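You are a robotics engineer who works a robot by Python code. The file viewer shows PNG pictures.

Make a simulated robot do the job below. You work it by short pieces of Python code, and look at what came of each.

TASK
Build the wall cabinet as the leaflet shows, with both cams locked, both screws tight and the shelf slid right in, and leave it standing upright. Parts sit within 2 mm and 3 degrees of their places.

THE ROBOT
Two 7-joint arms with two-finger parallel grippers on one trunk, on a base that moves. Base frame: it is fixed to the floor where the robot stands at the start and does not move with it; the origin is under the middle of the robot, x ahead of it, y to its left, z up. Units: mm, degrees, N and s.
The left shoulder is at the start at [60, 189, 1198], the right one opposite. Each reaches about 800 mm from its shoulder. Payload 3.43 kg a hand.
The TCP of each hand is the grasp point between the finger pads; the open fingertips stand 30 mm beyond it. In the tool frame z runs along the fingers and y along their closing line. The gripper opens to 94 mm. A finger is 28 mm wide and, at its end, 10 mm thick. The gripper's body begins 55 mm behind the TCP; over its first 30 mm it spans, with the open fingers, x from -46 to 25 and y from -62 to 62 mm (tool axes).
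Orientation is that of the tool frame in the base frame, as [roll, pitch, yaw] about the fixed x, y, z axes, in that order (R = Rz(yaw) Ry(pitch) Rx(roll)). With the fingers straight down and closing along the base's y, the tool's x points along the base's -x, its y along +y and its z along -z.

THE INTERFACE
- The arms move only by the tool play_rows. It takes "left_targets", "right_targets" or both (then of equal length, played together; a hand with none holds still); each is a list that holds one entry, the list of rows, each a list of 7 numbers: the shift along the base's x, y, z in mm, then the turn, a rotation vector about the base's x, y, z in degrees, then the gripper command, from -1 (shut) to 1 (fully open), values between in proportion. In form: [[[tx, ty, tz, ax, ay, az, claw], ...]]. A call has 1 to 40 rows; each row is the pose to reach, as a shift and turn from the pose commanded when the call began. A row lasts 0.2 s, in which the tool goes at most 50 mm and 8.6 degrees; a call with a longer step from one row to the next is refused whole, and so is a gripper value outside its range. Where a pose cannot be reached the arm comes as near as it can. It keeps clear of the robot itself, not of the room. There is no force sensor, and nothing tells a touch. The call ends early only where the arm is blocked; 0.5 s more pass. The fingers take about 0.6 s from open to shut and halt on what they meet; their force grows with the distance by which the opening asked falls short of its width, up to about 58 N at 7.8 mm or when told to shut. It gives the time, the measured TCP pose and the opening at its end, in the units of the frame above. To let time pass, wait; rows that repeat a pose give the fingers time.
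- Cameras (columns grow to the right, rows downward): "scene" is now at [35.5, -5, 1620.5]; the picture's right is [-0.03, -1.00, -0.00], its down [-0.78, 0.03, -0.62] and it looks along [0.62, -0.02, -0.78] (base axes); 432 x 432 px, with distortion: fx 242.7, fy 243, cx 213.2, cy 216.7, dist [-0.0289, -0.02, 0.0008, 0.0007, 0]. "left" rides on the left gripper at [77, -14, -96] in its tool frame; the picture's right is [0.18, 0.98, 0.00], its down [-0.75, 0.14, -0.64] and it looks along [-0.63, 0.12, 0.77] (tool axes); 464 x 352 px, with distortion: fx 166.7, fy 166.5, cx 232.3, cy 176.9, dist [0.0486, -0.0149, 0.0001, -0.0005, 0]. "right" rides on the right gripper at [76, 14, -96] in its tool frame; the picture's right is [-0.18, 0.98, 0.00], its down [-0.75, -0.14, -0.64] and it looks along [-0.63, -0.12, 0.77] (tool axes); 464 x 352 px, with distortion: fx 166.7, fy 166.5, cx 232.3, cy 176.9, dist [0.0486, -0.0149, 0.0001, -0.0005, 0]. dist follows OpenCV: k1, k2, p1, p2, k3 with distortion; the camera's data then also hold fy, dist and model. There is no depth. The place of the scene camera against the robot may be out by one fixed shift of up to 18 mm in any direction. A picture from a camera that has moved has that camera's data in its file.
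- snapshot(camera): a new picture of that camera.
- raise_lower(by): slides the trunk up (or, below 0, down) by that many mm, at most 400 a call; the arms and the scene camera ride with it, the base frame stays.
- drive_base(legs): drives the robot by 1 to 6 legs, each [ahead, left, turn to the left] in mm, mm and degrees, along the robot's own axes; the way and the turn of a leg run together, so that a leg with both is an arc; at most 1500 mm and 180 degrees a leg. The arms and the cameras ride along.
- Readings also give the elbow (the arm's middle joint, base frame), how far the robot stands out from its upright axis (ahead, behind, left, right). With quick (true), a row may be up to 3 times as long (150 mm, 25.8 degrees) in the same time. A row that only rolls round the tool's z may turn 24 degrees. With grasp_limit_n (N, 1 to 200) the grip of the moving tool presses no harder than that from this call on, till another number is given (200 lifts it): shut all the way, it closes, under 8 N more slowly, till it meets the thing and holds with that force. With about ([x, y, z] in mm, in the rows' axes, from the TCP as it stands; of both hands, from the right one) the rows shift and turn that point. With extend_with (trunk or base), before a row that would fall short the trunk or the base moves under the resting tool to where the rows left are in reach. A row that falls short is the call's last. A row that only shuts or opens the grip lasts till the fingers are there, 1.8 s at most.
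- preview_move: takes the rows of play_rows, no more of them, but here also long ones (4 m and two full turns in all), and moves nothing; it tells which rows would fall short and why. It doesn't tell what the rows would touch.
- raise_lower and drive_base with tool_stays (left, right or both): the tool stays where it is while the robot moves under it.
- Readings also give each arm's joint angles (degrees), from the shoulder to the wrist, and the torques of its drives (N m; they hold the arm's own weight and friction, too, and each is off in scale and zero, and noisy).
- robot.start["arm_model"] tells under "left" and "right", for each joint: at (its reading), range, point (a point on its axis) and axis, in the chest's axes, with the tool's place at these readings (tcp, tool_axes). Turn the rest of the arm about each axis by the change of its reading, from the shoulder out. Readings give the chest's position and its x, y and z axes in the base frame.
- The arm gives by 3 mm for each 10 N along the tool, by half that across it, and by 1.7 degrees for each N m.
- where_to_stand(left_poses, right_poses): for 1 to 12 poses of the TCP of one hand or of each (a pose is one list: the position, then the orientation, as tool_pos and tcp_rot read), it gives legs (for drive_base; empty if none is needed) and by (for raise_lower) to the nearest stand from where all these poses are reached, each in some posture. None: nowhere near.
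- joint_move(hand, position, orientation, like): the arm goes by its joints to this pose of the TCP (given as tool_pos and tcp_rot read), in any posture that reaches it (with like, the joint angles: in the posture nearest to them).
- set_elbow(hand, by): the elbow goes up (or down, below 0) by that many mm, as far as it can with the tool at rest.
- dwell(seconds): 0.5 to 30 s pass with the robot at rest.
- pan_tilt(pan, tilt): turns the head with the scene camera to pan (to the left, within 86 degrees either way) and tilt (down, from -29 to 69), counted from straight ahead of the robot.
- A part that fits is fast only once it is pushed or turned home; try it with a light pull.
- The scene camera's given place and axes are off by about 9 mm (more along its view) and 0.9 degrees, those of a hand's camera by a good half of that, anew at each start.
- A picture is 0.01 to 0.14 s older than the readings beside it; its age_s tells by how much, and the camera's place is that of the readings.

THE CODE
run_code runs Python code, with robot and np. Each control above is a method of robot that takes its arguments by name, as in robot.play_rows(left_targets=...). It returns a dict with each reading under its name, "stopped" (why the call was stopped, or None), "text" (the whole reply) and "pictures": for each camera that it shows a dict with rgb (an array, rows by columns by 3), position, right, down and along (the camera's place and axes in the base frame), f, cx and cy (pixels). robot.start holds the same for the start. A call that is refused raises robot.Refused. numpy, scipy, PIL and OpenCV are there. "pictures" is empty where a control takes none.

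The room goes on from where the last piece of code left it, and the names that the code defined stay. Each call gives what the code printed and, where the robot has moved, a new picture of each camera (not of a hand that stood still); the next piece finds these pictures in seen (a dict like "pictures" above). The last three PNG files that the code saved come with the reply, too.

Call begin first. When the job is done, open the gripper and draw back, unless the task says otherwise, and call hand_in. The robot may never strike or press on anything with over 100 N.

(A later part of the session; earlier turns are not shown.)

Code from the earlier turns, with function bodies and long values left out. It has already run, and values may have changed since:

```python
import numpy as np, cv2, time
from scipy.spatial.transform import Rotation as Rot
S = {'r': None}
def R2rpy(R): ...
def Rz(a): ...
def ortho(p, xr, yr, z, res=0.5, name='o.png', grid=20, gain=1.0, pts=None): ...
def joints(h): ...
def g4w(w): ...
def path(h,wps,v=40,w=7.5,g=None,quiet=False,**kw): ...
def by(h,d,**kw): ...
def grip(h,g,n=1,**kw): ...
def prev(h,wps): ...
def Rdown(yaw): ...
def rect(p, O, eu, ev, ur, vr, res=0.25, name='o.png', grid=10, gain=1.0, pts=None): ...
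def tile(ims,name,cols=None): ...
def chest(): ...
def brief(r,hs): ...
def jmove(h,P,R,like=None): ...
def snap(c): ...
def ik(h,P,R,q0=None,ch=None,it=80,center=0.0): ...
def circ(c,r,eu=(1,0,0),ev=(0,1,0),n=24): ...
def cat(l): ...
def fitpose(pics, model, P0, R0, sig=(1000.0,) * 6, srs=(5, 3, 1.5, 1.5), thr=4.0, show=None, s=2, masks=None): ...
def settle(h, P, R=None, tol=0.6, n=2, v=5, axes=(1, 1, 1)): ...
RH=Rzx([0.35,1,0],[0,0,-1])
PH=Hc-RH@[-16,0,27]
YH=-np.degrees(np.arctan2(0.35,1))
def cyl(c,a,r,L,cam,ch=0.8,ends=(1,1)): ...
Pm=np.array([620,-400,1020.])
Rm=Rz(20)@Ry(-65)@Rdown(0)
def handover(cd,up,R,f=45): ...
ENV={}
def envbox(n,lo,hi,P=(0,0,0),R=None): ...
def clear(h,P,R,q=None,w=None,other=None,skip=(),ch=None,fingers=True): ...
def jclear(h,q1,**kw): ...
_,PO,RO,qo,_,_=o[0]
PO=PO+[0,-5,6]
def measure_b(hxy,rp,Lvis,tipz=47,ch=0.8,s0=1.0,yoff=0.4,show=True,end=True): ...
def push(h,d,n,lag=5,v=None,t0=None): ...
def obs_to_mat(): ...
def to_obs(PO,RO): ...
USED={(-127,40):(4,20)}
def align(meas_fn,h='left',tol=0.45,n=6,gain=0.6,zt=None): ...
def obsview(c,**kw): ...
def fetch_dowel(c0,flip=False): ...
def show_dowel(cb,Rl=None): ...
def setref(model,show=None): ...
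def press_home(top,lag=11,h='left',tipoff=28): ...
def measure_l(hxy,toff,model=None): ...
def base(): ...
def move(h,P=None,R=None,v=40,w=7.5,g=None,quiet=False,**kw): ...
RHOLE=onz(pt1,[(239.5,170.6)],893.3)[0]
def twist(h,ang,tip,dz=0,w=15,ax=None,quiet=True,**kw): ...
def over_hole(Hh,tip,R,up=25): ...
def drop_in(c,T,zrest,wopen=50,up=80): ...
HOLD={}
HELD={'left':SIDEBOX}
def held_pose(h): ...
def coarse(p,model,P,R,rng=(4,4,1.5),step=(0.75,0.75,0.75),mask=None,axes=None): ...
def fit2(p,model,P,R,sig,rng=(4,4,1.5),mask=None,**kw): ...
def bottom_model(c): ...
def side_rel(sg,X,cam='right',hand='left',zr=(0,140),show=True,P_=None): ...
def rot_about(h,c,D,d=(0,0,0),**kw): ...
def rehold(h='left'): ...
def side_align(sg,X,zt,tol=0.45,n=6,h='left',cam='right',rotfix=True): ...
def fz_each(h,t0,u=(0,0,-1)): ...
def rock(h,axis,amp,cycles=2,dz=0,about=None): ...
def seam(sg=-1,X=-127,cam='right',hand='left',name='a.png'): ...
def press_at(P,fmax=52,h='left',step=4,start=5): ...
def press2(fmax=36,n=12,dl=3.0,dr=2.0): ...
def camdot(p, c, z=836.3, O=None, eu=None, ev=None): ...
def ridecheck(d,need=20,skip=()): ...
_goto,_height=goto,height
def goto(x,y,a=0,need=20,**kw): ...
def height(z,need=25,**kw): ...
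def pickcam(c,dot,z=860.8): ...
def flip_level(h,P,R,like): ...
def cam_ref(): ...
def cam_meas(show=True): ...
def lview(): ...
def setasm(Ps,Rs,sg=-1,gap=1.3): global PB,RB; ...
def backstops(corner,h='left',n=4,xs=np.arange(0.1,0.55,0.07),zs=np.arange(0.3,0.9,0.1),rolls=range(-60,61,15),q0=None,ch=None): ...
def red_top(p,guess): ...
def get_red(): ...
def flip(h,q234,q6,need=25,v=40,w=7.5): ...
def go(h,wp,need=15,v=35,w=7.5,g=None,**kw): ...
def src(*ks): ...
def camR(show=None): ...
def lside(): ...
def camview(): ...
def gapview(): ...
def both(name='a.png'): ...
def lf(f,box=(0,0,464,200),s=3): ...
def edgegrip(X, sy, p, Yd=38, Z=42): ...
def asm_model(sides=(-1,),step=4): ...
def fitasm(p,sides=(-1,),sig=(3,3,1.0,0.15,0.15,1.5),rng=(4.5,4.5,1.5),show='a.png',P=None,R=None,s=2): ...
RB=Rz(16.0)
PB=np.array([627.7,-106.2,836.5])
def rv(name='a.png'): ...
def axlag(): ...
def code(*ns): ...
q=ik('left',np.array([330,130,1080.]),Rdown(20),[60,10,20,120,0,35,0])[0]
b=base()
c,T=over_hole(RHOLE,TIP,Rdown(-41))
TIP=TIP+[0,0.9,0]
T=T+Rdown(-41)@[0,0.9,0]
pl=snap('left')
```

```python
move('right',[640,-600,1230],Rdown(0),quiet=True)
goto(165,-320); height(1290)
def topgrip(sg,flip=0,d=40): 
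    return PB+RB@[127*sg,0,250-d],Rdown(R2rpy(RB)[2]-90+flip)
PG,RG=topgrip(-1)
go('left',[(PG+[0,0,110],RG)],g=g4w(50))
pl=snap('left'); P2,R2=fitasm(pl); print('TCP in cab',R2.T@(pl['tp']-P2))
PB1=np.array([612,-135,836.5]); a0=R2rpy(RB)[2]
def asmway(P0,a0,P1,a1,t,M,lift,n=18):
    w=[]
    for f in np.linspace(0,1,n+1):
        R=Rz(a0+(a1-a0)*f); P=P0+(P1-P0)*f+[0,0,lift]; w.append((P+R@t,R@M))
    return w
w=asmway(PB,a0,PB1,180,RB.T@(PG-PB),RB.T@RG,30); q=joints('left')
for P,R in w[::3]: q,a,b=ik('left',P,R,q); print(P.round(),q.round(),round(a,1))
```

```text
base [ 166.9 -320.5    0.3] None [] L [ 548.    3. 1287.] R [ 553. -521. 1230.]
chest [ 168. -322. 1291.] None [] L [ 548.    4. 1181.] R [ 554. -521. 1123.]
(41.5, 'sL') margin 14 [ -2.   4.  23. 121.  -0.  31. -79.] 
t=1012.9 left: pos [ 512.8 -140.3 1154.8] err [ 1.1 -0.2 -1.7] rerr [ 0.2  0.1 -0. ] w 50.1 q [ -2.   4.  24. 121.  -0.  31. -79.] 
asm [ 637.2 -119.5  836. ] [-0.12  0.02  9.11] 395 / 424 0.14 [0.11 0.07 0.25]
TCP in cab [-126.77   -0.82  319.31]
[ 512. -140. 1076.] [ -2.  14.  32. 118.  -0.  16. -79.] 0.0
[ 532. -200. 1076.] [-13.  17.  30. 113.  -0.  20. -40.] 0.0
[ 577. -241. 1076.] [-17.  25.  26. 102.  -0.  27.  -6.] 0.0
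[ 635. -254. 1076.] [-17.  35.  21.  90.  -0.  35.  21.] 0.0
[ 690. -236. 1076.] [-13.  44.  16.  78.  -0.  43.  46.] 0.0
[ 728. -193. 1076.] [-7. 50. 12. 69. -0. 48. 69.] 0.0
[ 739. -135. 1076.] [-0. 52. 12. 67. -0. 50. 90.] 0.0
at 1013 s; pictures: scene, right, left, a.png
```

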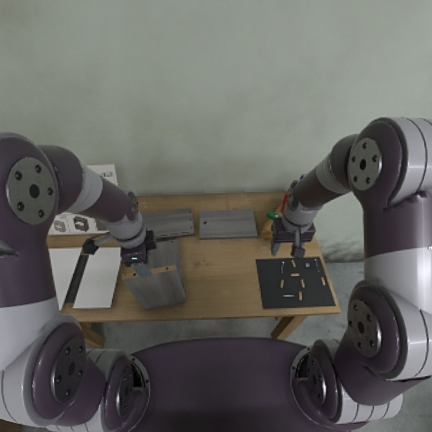

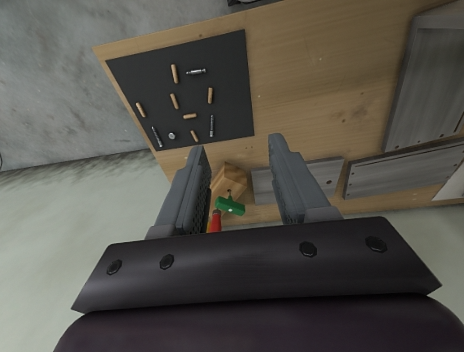

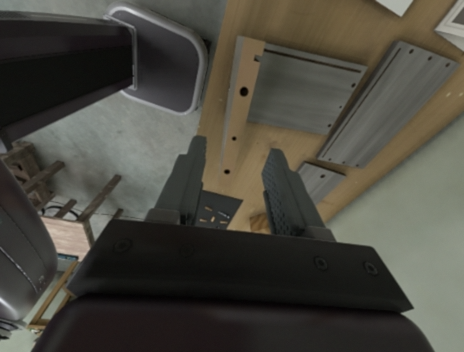

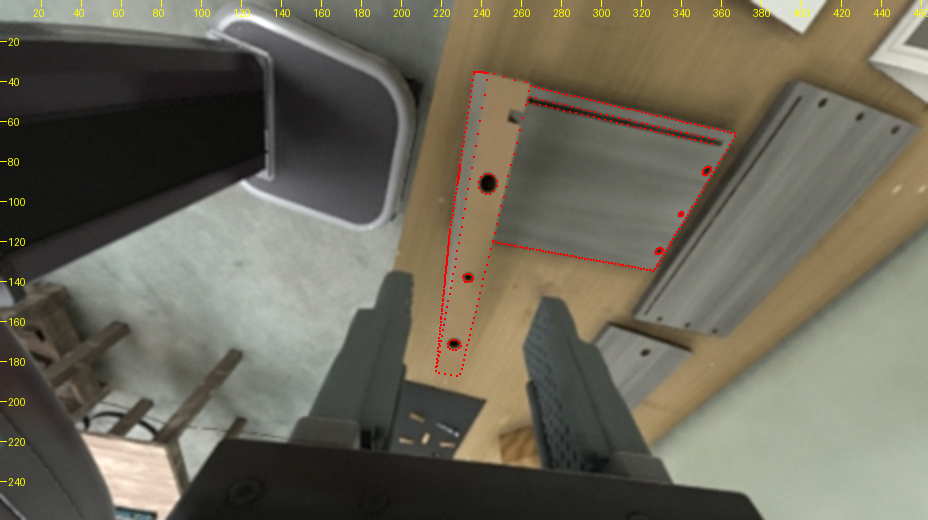

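```python
ptop=pl; 
I=rect(pl,P2+R2@[-127,0,250],R2[:,1],-R2[:,0],(-80,80),(-14,14),0.1,'b.png',5,1.2)
move('left',PG,RG,v=15,quiet=True); print(settle('left',PG))
grip('left',-1,grasp_limit_n=200)
pl=snap('left'); HOLD['left']=(pl['tR'].T@(PB-pl['tp']),pl['tR'].T@RB)
by('left',[0,0,8],v=2,quiet=True); by('left',[0,0,24],v=6)
pl=snap('left'); P_,R_=held_pose('left'); P2,R2=fitasm(pl,sig=(2,2,2,1,1,1),P=P_,R=R_); print(P_,R2rpy(R_))
```

```text
[ 1.14 -0.75  0.76]
t=1016.8 left: pos [ 511.9 -141.6 1047. ] err [ 0.9 -1.3  0.1] rerr [ 0.1  0.1 -0. ] w 20.0 q [ -2.  18.  35. 116.  -1.  12. -79.] 
t=1019.5 left: pos [ 510.1 -142.5 1077.4] err [-0.9 -2.3 -1.5] rerr [-1.2  0.9 -0.3] w 20.0 q [ -1.  14.  32. 118.   4.  18. -84.] 
asm [ 632.2 -125.9  862.7] [-1.05  1.2   8.78] 220 / 248 0.16 [0.15 0.07 0.25]
[ 633.23 -126.52  864.09] [-1.07  1.02  8.76]
at 1019 s; pictures: scene, left, b.png, a.png
```

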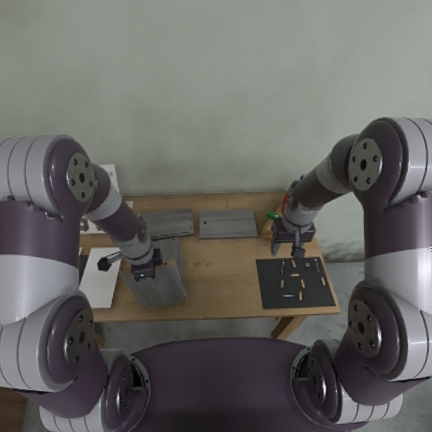

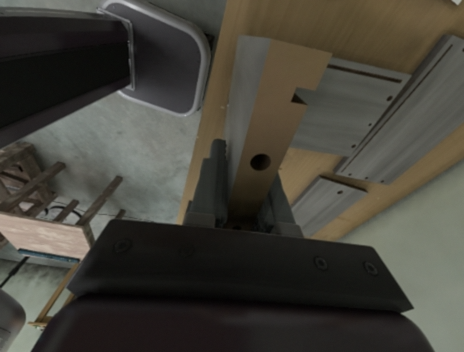

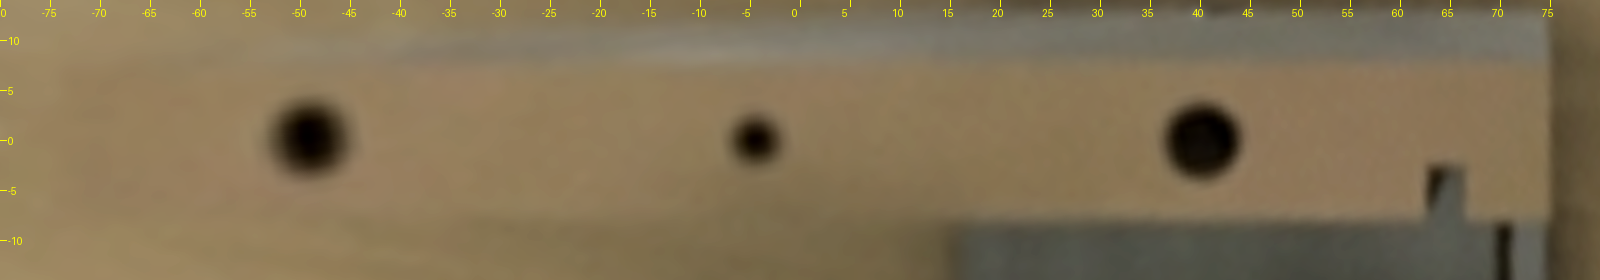

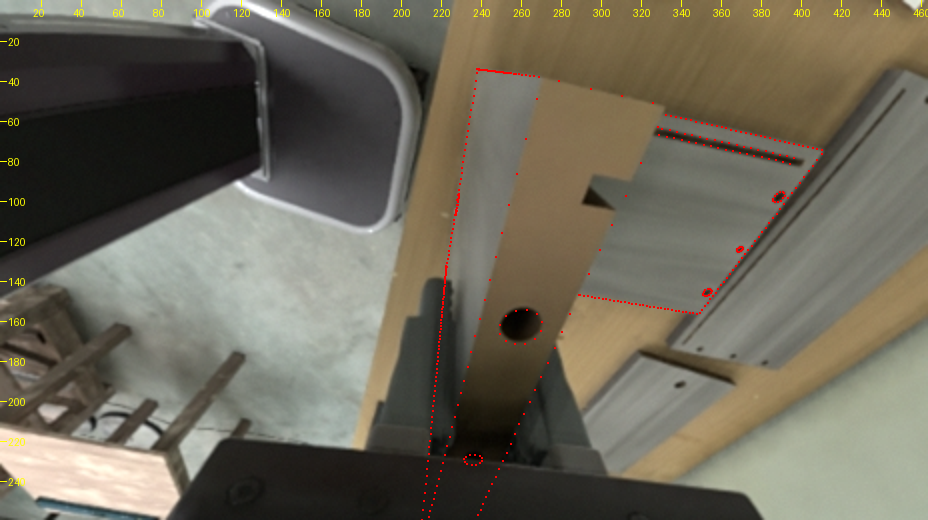

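```python
w=asmway(PB,a0,PB1,180,RB.T@(PG-PB),RB.T@RG,32)
print(prev('left',w)); path('left',w[1:],v=15,w=5)
pl=snap('left'); P_,R_=held_pose('left'); print(P_,R2rpy(R_))
# level it
D=Rz(180)@R_.T; rot_about('left',pl['tp'],Rot.from_rotvec(0.8*Rot.from_matrix(D).as_rotvec()).as_matrix(),v=5,quiet=True)
P_,R_=held_pose('left'); by('left',np.r_[(PB1-P_)[:2],0],v=5,quiet=True)
by('left',[0,0,-(P_[2]-836.5)+6],v=6,quiet=True); P_,R_=held_pose('left'); print(P_,R2rpy(R_))
push('left',[0,0,-2.5],6,lag=1.5)
P_,R_=held_pose('left'); print(P_,R2rpy(R_))
```

```text
every row is in reach
t=1028.2 left: pos [ 739.7 -135.5 1078.4] err [ 0.7 -0.5 -0.1] rerr [ 0.   0.1 -0.2] w 20.1 q [-0. 51. 13. 67.  0. 50. 90.] 
[ 610.91 -135.05  867.09] [ -0.11  -0.13 179.8 ]
[ 612.39 -133.99  842.93] [  -0.07   -0.06 -179.81]
cmd 2.5 went 3.3 lag -0.9 pos [ 741.4 -132.  1050.2] F [-8. -0.  2.] w 20.0
cmd 5.0 went 5.5 lag -0.7 pos [ 740.  -132.7 1047.9] F [-4. -0.  1.] w 20.1
cmd 7.5 went 5.8 lag 1.6 pos [ 740.2 -132.4 1047.7] F [-2.  0. -4.] w 20.1
[ 611.54 -134.11  837.61] [   0.18   -0.26 -179.79]
at 1033 s; pictures: scene, left
```

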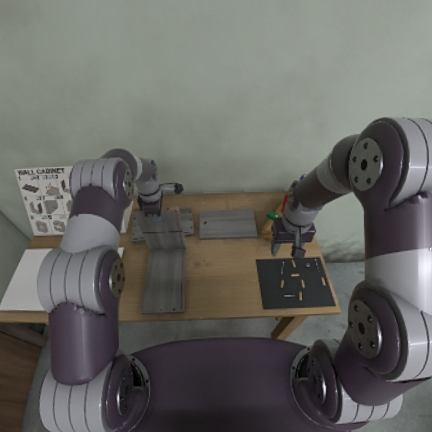

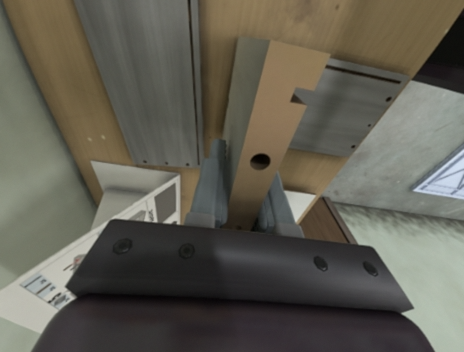

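```python
by('left',[0,0,1.2],quiet=True); grip('left',g4w(50),3,quiet=True); by('left',[0,0,95],v=15,quiet=True)
RB=Rz(180.2); PB=np.array([611.5,-134.1,836.5])
pl=snap('left'); P2,R2=fitasm(pl); setasm(P2+R2@[-127,0,0],R2)
print(USED,PO,RO,PH,RH,YH,Pm,Rm)
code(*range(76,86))
```

```text
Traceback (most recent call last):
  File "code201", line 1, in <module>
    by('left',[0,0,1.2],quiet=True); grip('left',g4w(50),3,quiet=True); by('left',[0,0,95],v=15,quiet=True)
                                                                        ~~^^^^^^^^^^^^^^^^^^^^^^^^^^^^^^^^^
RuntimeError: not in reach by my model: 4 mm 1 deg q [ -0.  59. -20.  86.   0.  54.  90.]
at 1035 s; pictures: scene, left
```

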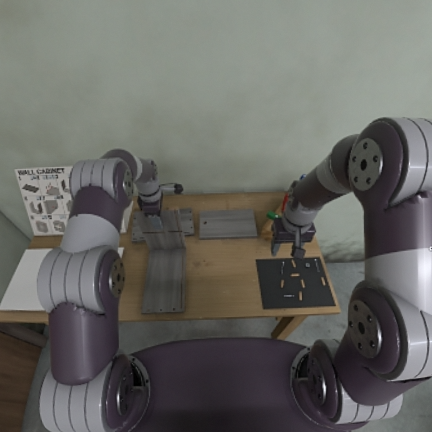

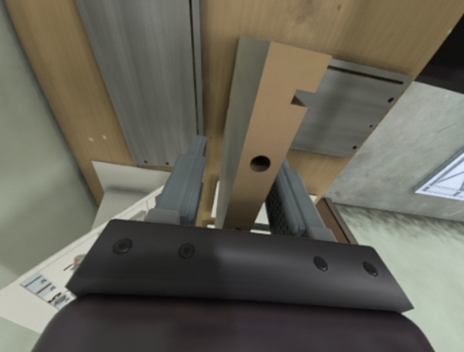

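```python
RB=Rz(180.2); PB=np.array([611.5,-134.1,836.5]); setasm(PB+RB@[-127,0,0],RB)
_height(1390); move('left',[620,-135,1150],Rdown(90),quiet=True)
pl=snap('left'); P2,R2=fitasm(pl); setasm(P2+R2@[-127,0,0],R2)
print(USED,PO,RO,PH,RH,YH,Pm,Rm)
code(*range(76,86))
```

```text
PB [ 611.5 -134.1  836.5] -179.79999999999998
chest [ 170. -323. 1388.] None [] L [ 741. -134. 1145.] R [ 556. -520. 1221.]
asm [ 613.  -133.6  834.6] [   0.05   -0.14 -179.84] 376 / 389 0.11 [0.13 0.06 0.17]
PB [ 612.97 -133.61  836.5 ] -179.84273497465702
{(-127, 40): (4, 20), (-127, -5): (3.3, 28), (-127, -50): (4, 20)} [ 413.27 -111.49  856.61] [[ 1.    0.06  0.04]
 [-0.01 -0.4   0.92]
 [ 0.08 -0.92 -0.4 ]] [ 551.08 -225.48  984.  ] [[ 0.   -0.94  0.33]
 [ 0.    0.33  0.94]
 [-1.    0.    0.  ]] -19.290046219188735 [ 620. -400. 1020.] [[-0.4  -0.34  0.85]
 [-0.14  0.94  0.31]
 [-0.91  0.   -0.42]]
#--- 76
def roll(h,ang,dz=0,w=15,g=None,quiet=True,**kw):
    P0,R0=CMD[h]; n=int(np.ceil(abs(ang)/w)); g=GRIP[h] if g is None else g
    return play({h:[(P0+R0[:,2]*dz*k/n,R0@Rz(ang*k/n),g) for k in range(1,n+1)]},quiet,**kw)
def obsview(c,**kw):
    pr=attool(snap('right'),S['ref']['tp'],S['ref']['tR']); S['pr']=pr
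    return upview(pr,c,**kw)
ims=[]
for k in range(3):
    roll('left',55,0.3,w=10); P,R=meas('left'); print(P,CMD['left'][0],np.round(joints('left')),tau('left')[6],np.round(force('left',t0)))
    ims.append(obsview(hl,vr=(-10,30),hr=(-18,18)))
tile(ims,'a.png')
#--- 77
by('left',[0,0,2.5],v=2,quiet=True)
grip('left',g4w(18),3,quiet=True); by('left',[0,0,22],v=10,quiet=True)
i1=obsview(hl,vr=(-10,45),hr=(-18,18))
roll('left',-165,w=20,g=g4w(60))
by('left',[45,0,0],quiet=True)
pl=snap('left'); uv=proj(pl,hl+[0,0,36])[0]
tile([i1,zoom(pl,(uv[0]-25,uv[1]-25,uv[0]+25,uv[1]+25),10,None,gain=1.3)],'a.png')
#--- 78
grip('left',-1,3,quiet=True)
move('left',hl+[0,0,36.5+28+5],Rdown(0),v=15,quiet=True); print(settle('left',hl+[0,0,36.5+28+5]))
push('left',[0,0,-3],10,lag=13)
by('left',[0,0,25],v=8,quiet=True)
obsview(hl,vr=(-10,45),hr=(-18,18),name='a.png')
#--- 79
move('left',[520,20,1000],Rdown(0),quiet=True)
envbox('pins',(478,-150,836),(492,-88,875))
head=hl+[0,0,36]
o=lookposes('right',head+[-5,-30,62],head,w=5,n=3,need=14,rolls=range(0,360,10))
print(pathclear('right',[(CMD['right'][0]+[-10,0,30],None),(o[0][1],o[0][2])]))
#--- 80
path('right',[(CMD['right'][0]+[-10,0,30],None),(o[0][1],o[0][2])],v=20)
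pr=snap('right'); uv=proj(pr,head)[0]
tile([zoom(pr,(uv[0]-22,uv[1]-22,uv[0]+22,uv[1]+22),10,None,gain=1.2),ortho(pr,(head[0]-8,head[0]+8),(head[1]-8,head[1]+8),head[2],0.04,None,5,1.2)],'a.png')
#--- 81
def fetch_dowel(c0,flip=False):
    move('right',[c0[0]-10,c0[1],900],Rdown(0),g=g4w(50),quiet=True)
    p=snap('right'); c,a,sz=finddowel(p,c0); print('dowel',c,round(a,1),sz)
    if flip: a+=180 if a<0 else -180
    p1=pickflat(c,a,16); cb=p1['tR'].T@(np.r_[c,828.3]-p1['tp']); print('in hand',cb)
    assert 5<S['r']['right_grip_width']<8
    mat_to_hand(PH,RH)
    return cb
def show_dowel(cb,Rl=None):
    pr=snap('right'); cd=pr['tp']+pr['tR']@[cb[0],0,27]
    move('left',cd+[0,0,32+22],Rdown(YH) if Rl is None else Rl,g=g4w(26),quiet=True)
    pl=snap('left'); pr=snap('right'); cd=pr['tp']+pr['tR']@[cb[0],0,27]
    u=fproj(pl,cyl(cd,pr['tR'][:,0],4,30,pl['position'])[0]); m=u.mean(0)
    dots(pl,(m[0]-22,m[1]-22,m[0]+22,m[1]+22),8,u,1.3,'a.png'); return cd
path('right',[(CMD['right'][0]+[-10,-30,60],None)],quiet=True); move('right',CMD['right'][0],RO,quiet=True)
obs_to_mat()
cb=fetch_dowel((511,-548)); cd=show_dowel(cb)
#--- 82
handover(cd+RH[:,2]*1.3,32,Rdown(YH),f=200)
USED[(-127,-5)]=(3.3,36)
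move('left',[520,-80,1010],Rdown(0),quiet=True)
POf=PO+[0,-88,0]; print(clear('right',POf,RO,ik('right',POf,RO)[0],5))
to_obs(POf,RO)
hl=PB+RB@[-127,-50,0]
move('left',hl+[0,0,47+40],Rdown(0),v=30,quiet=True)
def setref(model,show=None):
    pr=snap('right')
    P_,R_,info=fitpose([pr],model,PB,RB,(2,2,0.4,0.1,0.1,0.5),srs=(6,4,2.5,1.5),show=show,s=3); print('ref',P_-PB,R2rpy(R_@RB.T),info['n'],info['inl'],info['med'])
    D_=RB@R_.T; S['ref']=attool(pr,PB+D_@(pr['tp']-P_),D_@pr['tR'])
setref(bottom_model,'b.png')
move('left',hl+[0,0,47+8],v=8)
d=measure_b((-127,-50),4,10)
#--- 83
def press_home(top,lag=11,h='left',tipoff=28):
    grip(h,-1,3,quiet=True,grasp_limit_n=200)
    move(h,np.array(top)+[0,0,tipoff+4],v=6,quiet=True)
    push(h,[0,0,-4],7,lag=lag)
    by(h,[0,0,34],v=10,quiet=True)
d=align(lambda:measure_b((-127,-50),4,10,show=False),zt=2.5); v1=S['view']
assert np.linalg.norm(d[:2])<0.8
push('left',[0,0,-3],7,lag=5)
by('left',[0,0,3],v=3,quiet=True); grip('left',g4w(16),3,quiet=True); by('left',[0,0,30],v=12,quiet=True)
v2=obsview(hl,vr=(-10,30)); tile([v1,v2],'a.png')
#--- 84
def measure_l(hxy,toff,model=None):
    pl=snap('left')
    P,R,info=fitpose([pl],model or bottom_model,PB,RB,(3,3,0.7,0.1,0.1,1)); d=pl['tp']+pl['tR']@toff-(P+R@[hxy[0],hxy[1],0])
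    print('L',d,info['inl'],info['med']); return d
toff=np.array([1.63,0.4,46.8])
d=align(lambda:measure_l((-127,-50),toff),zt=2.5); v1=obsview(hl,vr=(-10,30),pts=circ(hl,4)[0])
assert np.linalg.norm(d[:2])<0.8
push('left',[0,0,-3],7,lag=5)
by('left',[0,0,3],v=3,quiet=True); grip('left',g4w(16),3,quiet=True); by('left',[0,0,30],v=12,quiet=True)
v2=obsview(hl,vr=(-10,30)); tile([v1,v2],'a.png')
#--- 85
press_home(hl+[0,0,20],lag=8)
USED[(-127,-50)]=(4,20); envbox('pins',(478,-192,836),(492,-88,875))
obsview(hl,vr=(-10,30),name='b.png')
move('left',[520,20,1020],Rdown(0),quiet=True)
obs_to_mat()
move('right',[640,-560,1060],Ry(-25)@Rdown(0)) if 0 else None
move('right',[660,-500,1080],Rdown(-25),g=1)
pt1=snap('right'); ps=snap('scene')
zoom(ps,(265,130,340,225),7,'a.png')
at 1038 s; pictures: scene, right, left, a.png
```

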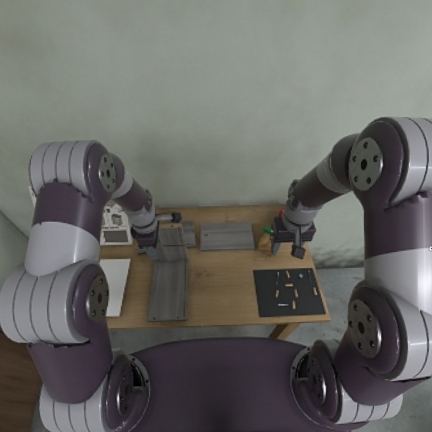

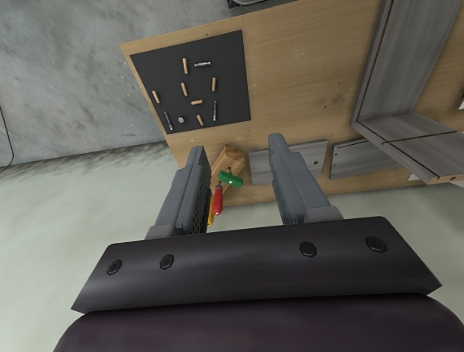

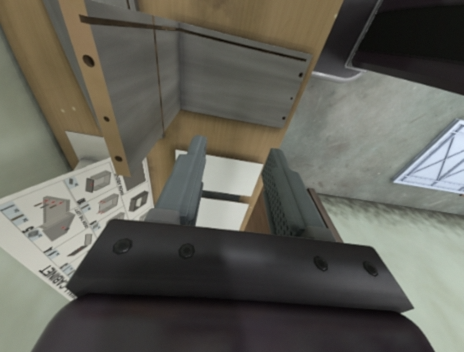

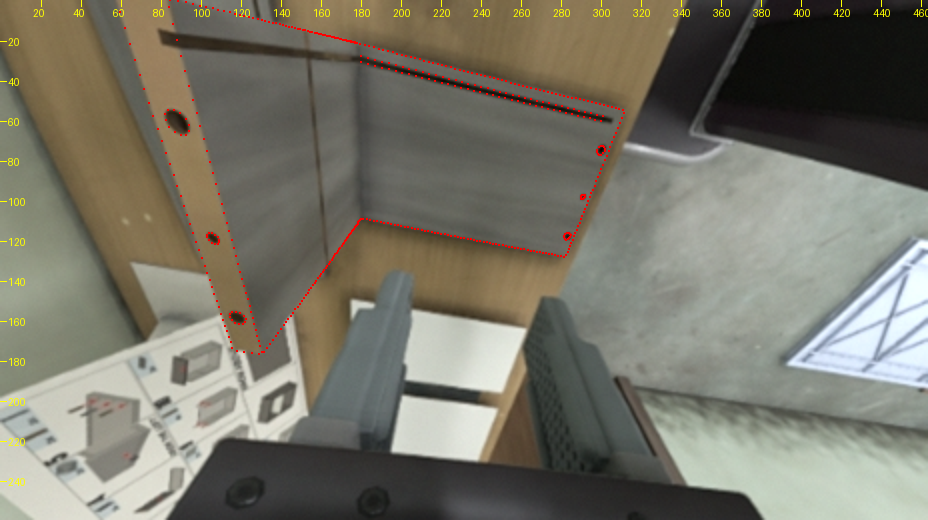

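```python
USED={}
_am=asm_model((-1,),3)
def bottom_model(c):
    l=[_am(c)]
    for (X,Y),(r,H) in USED.items():
        if r==4: l.append(cyl((X,Y,H/2),(0,0,1),4,H,c,1.0,(0,1)))
        else: l.append(cyl((X,Y,10.5),(0,0,1),3.25,16,c,0,(0,0)))
    return cat(l)
ENV.pop('pins',None); print(ENV.keys())
move('left',[520,-20,1260],Rdown(0),quiet=True); move('right',[540,-520,1260],Rdown(0),quiet=True)
goto(174,-297); height(1120)
move('right',[560,-620,960],Rdown(0),g=g4w(60),quiet=True)
p=snap('right'); ortho(p,(470,690),(-765,-485),828,0.25,'a.png',20,gain=1.4)
```

```text
dict_keys(['table', 'bottom', 'sideR', 'top', 'mat', 'white', 'tools', 'leaflet', 'wall', 'sL'])
base [ 170.6 -296.7   -0.1] None [] L [ 528.    7. 1261.] R [ 546. -496. 1262.]
chest [ 175. -298. 1121.] None [] L [526.   4. 993.] R [ 545. -498.  994.]
at 1048 s; pictures: scene, right, left, a.png
```

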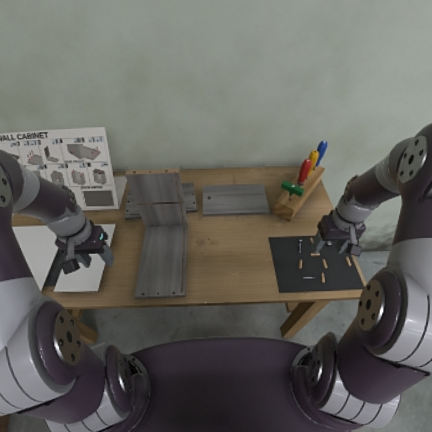

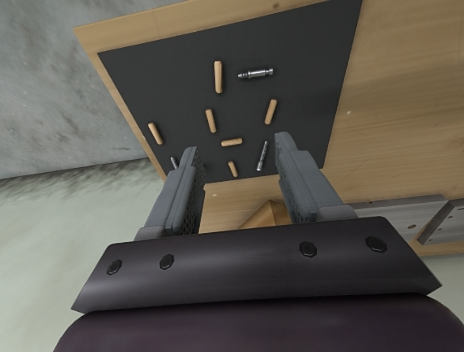

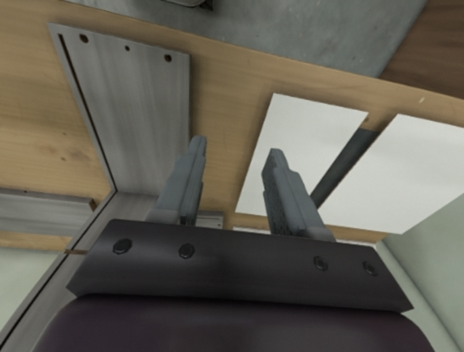

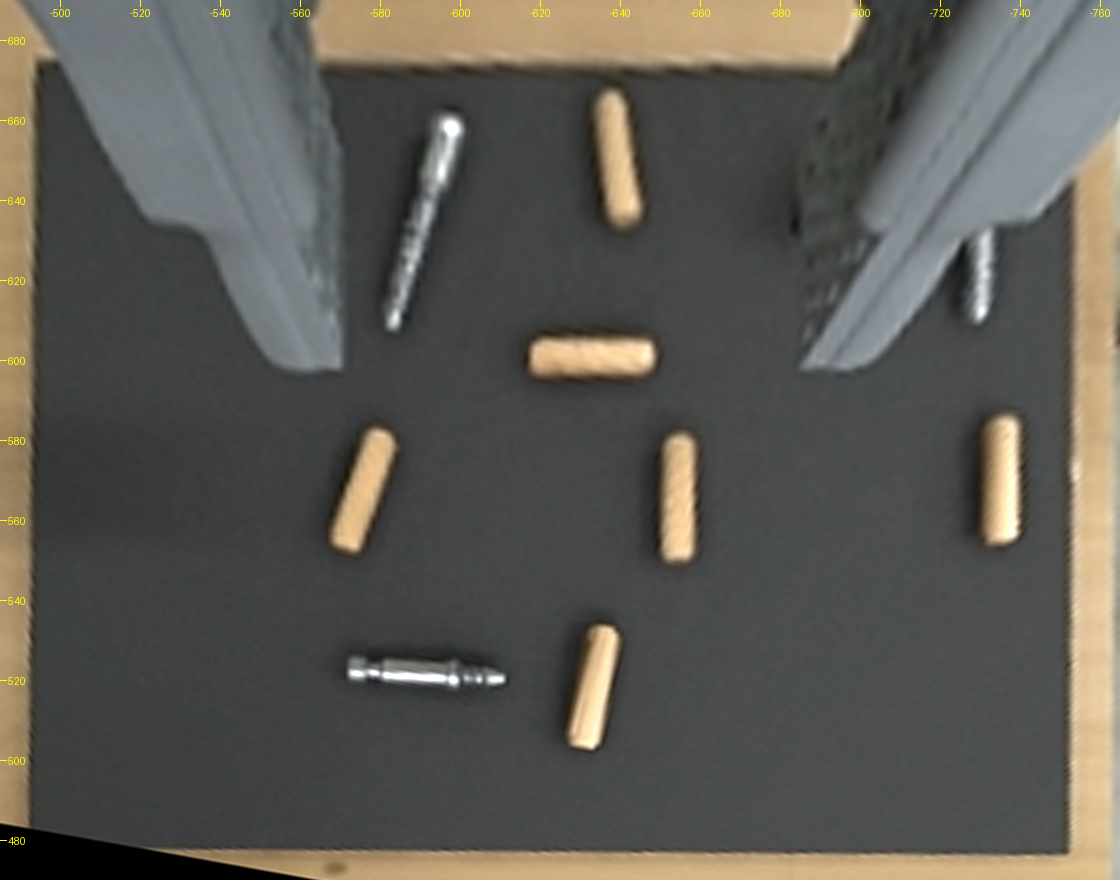

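```python
move('left',[520,-60,1010],Rdown(0),quiet=True)
cb=fetch_dowel((567,-575)); cd=show_dowel(cb)
```

```text
dowel [ 566.97 -576.1 ] -19.0 [31.27  8.25]
t=1054.2 right: pos [ 552.4 -570.1  856.2] err [-0.5 -0.8 -0.4] rerr [-0.1  0.  -0.2] w 6.1 q [ 15.  25.  36. 104.  -0.  16.   5.] 
t=1055.2 right: pos [ 551.6 -569.3  895.2] err [-1.4 -0.  -1.4] rerr [-0.1  0.  -0.2] w 6.1 q [ 15.  19.  34. 107.  -0.  21.   5.] 
in hand [-15.79  -0.15  26.89]
t=1058.7 right: pos [ 619.9 -399.8 1020.4] err [-0.1  0.2  0.4] rerr [-0.3 -0.1 -0.1] w 6.1 q [ -6.  -3.  49. 124. -14. -55.   2.]
at 1062 s; pictures: scene, right, left, a.png
```

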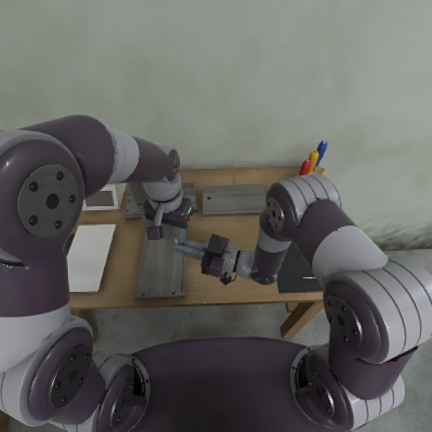

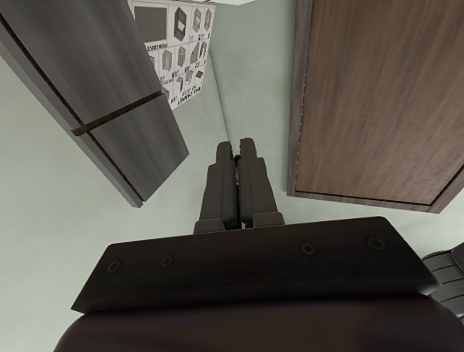

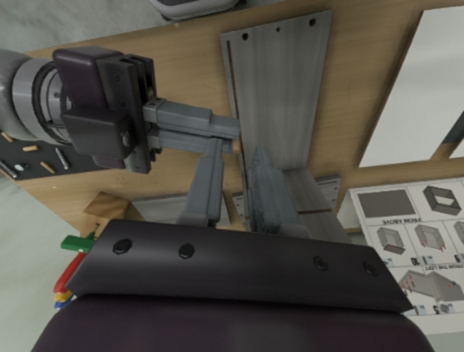

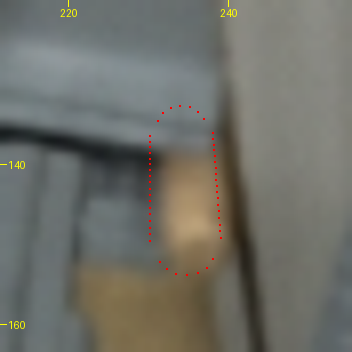

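```python
def dowel_hover(cd,hxy,off=0.8):
    handover(cd+RH[:,2]*off,32,Rdown(YH),f=200)
    move('left',[520,-60,1010],Rdown(0),quiet=True)
    hl=PB+RB@[hxy[0],hxy[1],0]; POf=PO+np.r_[hl[:2]-[485,-95],0]; c=clear('right',POf,RO,ik('right',POf,RO)[0],5); print(c); assert c[0]>8
    to_obs(POf,RO)
    move('left',hl+[0,0,47+40],Rdown(0),v=30,quiet=True)
    setref(bottom_model,'b.png')
    move('left',hl+[0,0,47+8],v=8,quiet=True)
    return hl
hl=dowel_hover(cd,(127,-50))
d=measure_b((127,-50),4,10)
```

```text
left-target [ 0.28  0.39 -1.84]
t=1064.8 left: pos [ 558.6 -200.6 1031. ] err [-1.3  1.  -0.6] rerr [ 0.2  0.2 -0. ] w 6.0 q [-16.   8.  19. 109.  -0.  44.  -3.] 
left w 6.0
(16.6, 'table')
ref [ 0.28 -3.01  0.39] [0.06 0.05 0.04] 59 53 0.15
L tip-hole [0.73 0.04 8.29] 155 0.11 | R tip-hole [ 0.41  0.05 10.03] tilt -0.1 dr -0.0 0.18 fit 54 0.17
at 1077 s; pictures: scene, right, left, b.png, a.png
```

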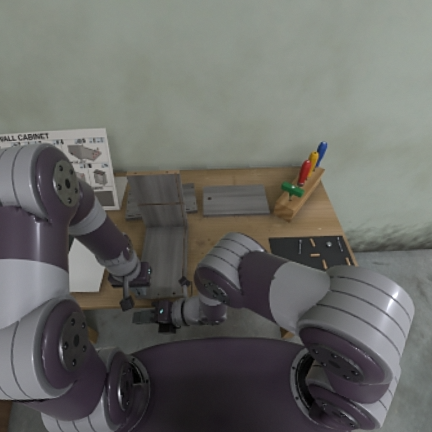

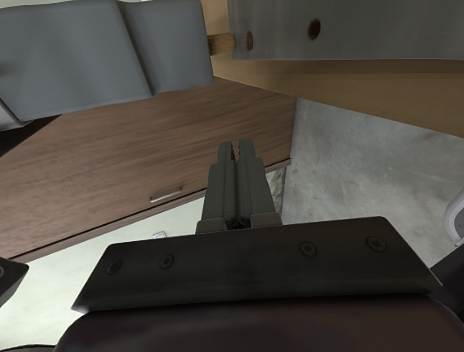

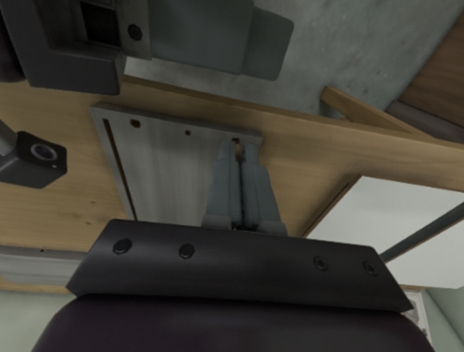

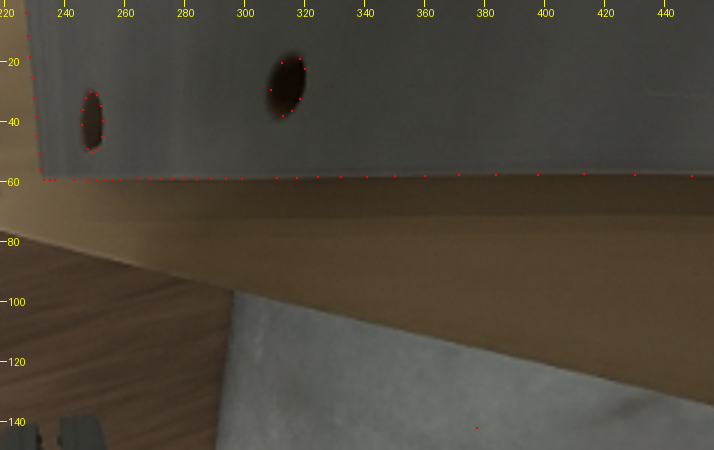

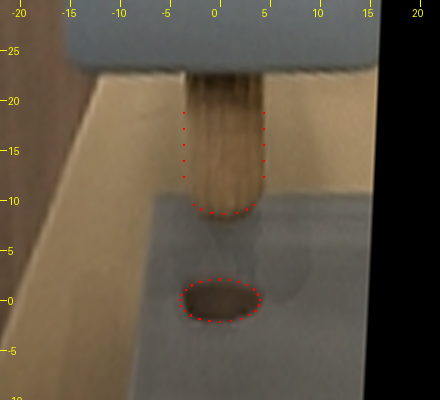

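```python
def get_toff(hxy,d,tipz=47):
    pl=S['pl']; P,R,info=fitpose([pl],bottom_model,PB,RB,(3,3,0.7,0.1,0.1,1)); h_l=P+R@[hxy[0],hxy[1],0]
    return pl['tR'].T@(h_l+d-pl['tp'])
def dowel_in(hxy,d):
    hl=PB+RB@[hxy[0],hxy[1],0]; toff=get_toff(hxy,d); print('toff',toff)
    d=align(lambda:measure_l(hxy,toff),zt=2.5); v1=obsview(hl,vr=(-10,30),pts=circ(hl,4)[0])
    assert np.linalg.norm(d[:2])<0.8
    push('left',[0,0,-3],7,lag=5)
    d=measure_l(hxy,toff); assert d[2]<-4
    by('left',[0,0,3],v=3,quiet=True); grip('left',g4w(16),3,quiet=True); by('left',[0,0,30],v=12,quiet=True)
    press_home(hl+[0,0,20],lag=8)
    v2=obsview(hl,vr=(-10,30)); tile([v1,v2],'a.png'); USED[hxy]=(4,20)
dowel_in((127,-50),d)
```

```text
toff [ 0.32  0.4  45.26]
L [ 0.4   0.   10.04] 148 0.09
L [-0.07  0.52  4.97] 136 0.11
L [-0.53  0.29  3.07] 130 0.13
L [0.35 0.04 2.11] 140 0.11
cmd 3.0 went 2.3 lag 0.1 pos [486.  -83.8 880.1] F [-1.  2.  1.] w 6.0
cmd 6.0 went 3.9 lag 1.5 pos [486.2 -84.1 878.5] F [ 1.  1. -5.] w 6.0
cmd 9.0 went 5.5 lag 2.9 pos [486.2 -84.  877. ] F [-1. -1. -9.] w 6.0
cmd 12.0 went 7.1 lag 4.3 pos [485.9 -83.7 875.3] F [  0.  -1. -12.] w 6.0
cmd 15.0 went 8.5 lag 5.9 pos [486.4 -84.5 873.9] F [  3.  -0. -18.] w 6.0
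L [-0.66 -0.01 -7.03] 112 0.1
cmd 4.0 went 2.8 lag 1.8 pos [487.8 -83.4 886.3] F [-1. -6. -6.] w 0.0
cmd 8.0 went 2.6 lag 6.0 pos [487.6 -83.6 886.5] F [ -2.  -0. -17.] w 0.0
cmd 12.0 went 3.6 lag 9.0 pos [487.4 -83.  885.5] F [ -1.  -3. -20.] w 0.0
at 1090 s; pictures: scene, left, a.png
```

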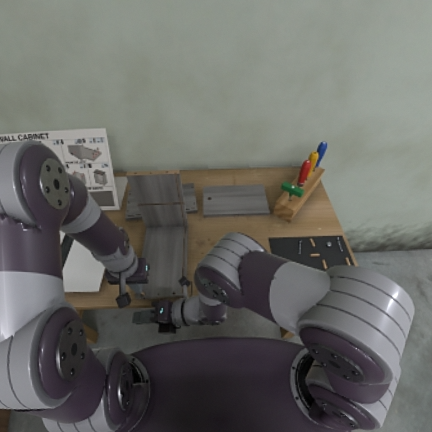

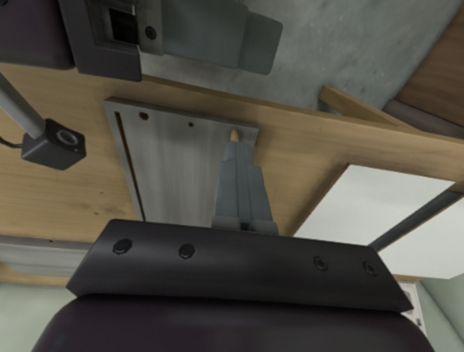

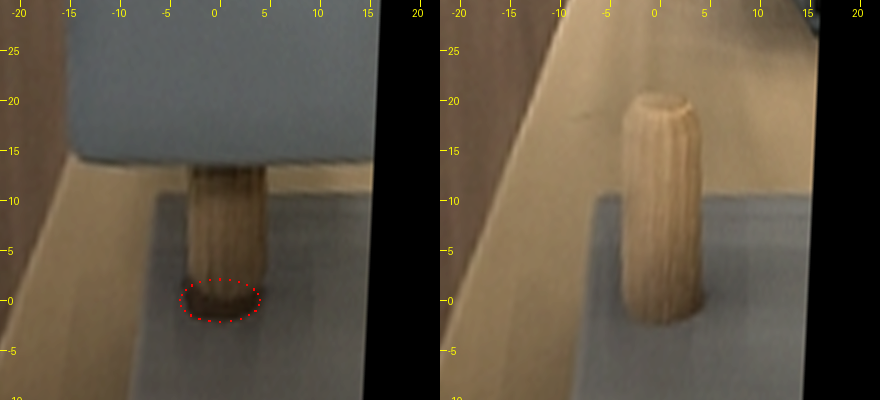

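```python
press_home(hl+[0,0,20],lag=11); obsview(hl,vr=(-10,30),name='b.png')
envbox('pins',(120,-56,0),(134,46,40),PB,RB)
move('left',[520,-60,1010],Rdown(0),quiet=True)
obs_to_mat()
cb=fetch_dowel((570,-735)); cd=show_dowel(cb)
```

```text
cmd 4.0 went 3.7 lag 0.9 pos [487.3 -84.1 885.4] F [ 1.  1. -2.] w 0.0
cmd 8.0 went 4.1 lag 4.5 pos [486.8 -84.7 885. ] F [  2.   3. -19.] w 0.0
cmd 12.0 went 4.6 lag 8.0 pos [487.2 -83.9 884.5] F [  1.  -2. -22.] w 0.0
cmd 16.0 went 4.7 lag 11.9 pos [487.2 -83.9 884.4] F [  4.   1. -39.] w 0.0
t=1104.2 right: pos [ 539.9 -488.5  992.2] err [-0.1  1.5  2.2] rerr [-0.1 -0.1  0.3] w 4.3 q [  1.   8.  22. 118.  -0.  32.  -1.] 
dowel [ 570.36 -733.04] -0.1 [31.25  8.29]
t=1112.6 right: pos [ 553.9 -730.4  855.5] err [0.8 1.6 0.9] rerr [0.  0.1 0. ] w 6.2 q [ 37.  38.  25.  92.  -0.  25. -37.] 
t=1113.7 right: pos [ 551.5 -729.8  895.5] err [-1.6  2.1  0.9] rerr [0.  0.1 0. ] w 6.2 q [ 37.  33.  23.  95.  -0.  29. -37.] 
in hand [-16.44  -1.83  26.29]
t=1118.5 right: pos [ 620.8 -400.9 1019.8] err [ 0.8 -0.9 -0.2] rerr [-0.1  0.2  0. ] w 6.2 q [ -6.  -0.  46. 125. -15. -56.   2.]
at 1122 s; pictures: scene, right, left, b.png, a.png
```

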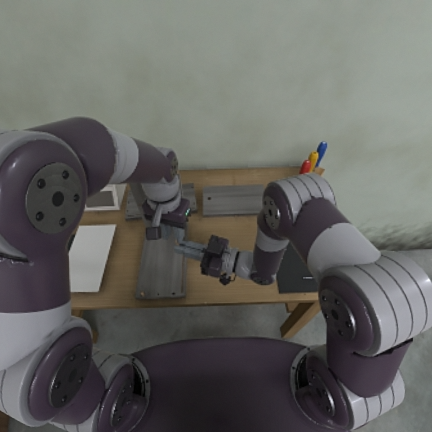

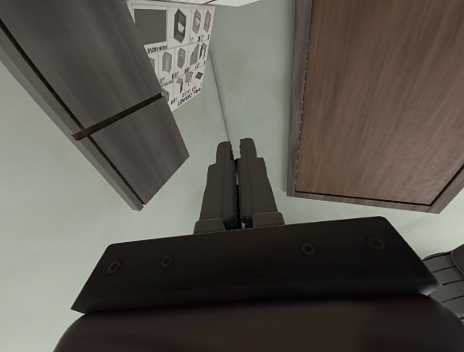

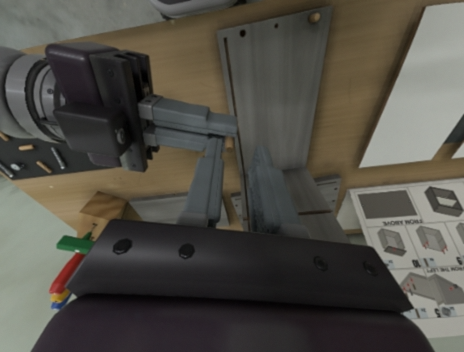

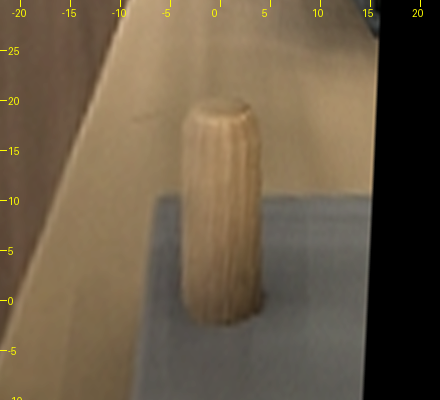

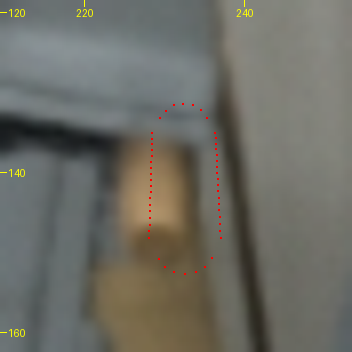

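```python
hl=dowel_hover(cd,(127,40),off=-3.0)
d=measure_b((127,40),4,10)
```

```text
left-target [-0.07  1.19  1.25]
t=1126.2 left: pos [ 559.3 -202.9 1030.6] err [ 0.6 -0.2  0.1] rerr [ 0.1  0.2 -0. ] w 5.9 q [-16.   7.  21. 108.  -0.  44.  -3.] 
left w 5.9
(16.4, 'table')
ref [ 0.51 -2.9  -0.21] [ 0.06 -0.06 -0.06] 111 96 0.17
L tip-hole [ 0.17 -0.14  9.35] 115 0.14 | R tip-hole [ 0.55 -0.14  8.48] tilt -0.3 dr -0.0 0.13 fit 54 0.19
at 1137 s; pictures: scene, right, left, b.png, a.png
```

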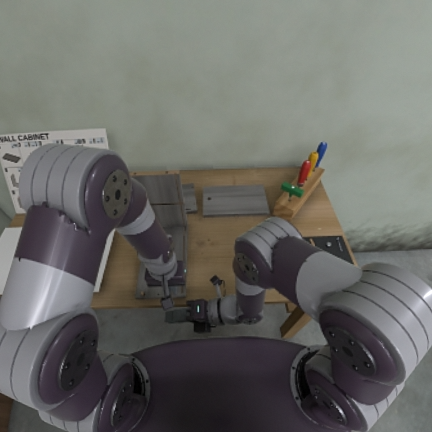

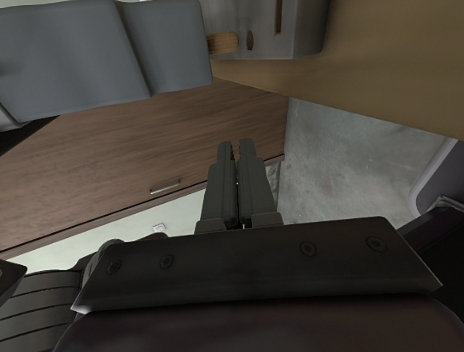

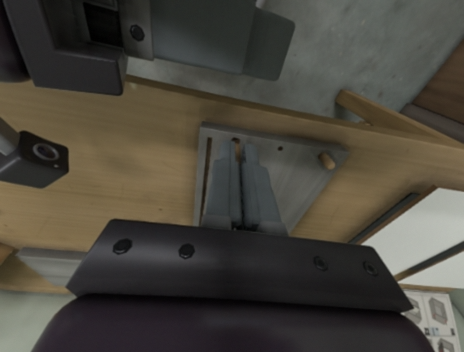

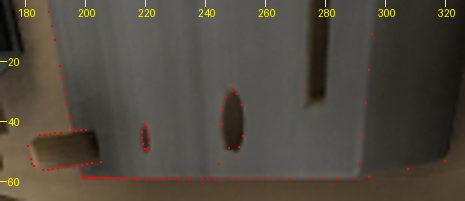

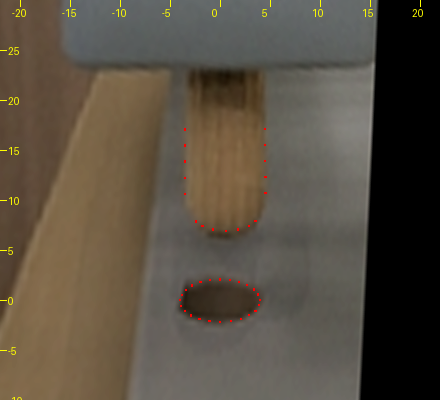

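```python
def dowel_in(hxy,d):
    hl=PB+RB@[hxy[0],hxy[1],0]; toff=get_toff(hxy,d); print('toff',toff)
    d=align(lambda:measure_l(hxy,toff),zt=2.5); v1=obsview(hl,vr=(-10,30),pts=circ(hl,4)[0])
    assert np.linalg.norm(d[:2])<0.8
    push('left',[0,0,-3],7,lag=5)
    d=measure_l(hxy,toff); assert d[2]<-4
    by('left',[0,0,3],v=3,quiet=True); grip('left',g4w(16),3,quiet=True); by('left',[0,0,30],v=12,quiet=True)
    press_home(hl+[0,0,20],lag=11)
    v2=obsview(hl,vr=(-10,30)); tile([v1,v2],'a.png'); USED[hxy]=(4,20)
dowel_in((127,40),d)
move('left',[520,-60,1010],Rdown(0),quiet=True)
obs_to_mat()
move('right',[522,-592,900],Rdown(90),g=g4w(60),quiet=True)
p=snap('right'); ortho(p,(495,550),(-650,-560),828,0.1,'b.png',5,gain=1.5)
```

```text
toff [-0.38  0.4  47.87]
L [ 0.45 -0.17  8.67] 117 0.18
L [0.03 0.94 3.9 ] 104 0.16
L [-0.27  0.12  2.28] 102 0.17
cmd 3.0 went 2.4 lag 0.7 pos [ 486.3 -174.1  883.2] F [ 1.  0. -2.] w 6.0
cmd 6.0 went 7.0 lag -0.8 pos [ 485.6 -174.   878.6] F [2. 1. 1.] w 6.0
cmd 9.0 went 6.6 lag 2.5 pos [ 486.7 -174.7  879. ] F [-2.  1. -4.] w 6.0
cmd 12.0 went 8.6 lag 3.5 pos [ 486.  -174.4  877. ] F [  3.  -1. -12.] w 6.0
cmd 15.0 went 9.9 lag 5.2 pos [ 486.3 -173.4  875.7] F [-1.  4. -9.] w 6.0
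L [-0.06 -0.35 -8.27] 98 0.14
cmd 4.0 went 2.3 lag 2.3 pos [ 486.  -173.   886.8] F [ 4. -3. -9.] w 0.1
cmd 8.0 went 3.2 lag 5.3 pos [ 485.5 -173.7  885.8] F [  1.   0. -15.] w 0.1
cmd 12.0 went 4.7 lag 7.8 pos [ 485.2 -173.3  884.3] F [  7.   3. -25.] w 0.1
cmd 16.0 went 4.7 lag 11.8 pos [ 484.7 -172.4  884.3] F [  7.  -9. -50.] w 0.1
t=1159.2 right: pos [ 539.9 -489.3  989.9] err [-0.1  0.7 -0.1] rerr [ 0.1 -0.2  0.1] w 5.3 q [  1.   8.  21. 119.   0.  32.  -1.]
at 1162 s; pictures: scene, right, left, a.png, b.png
```

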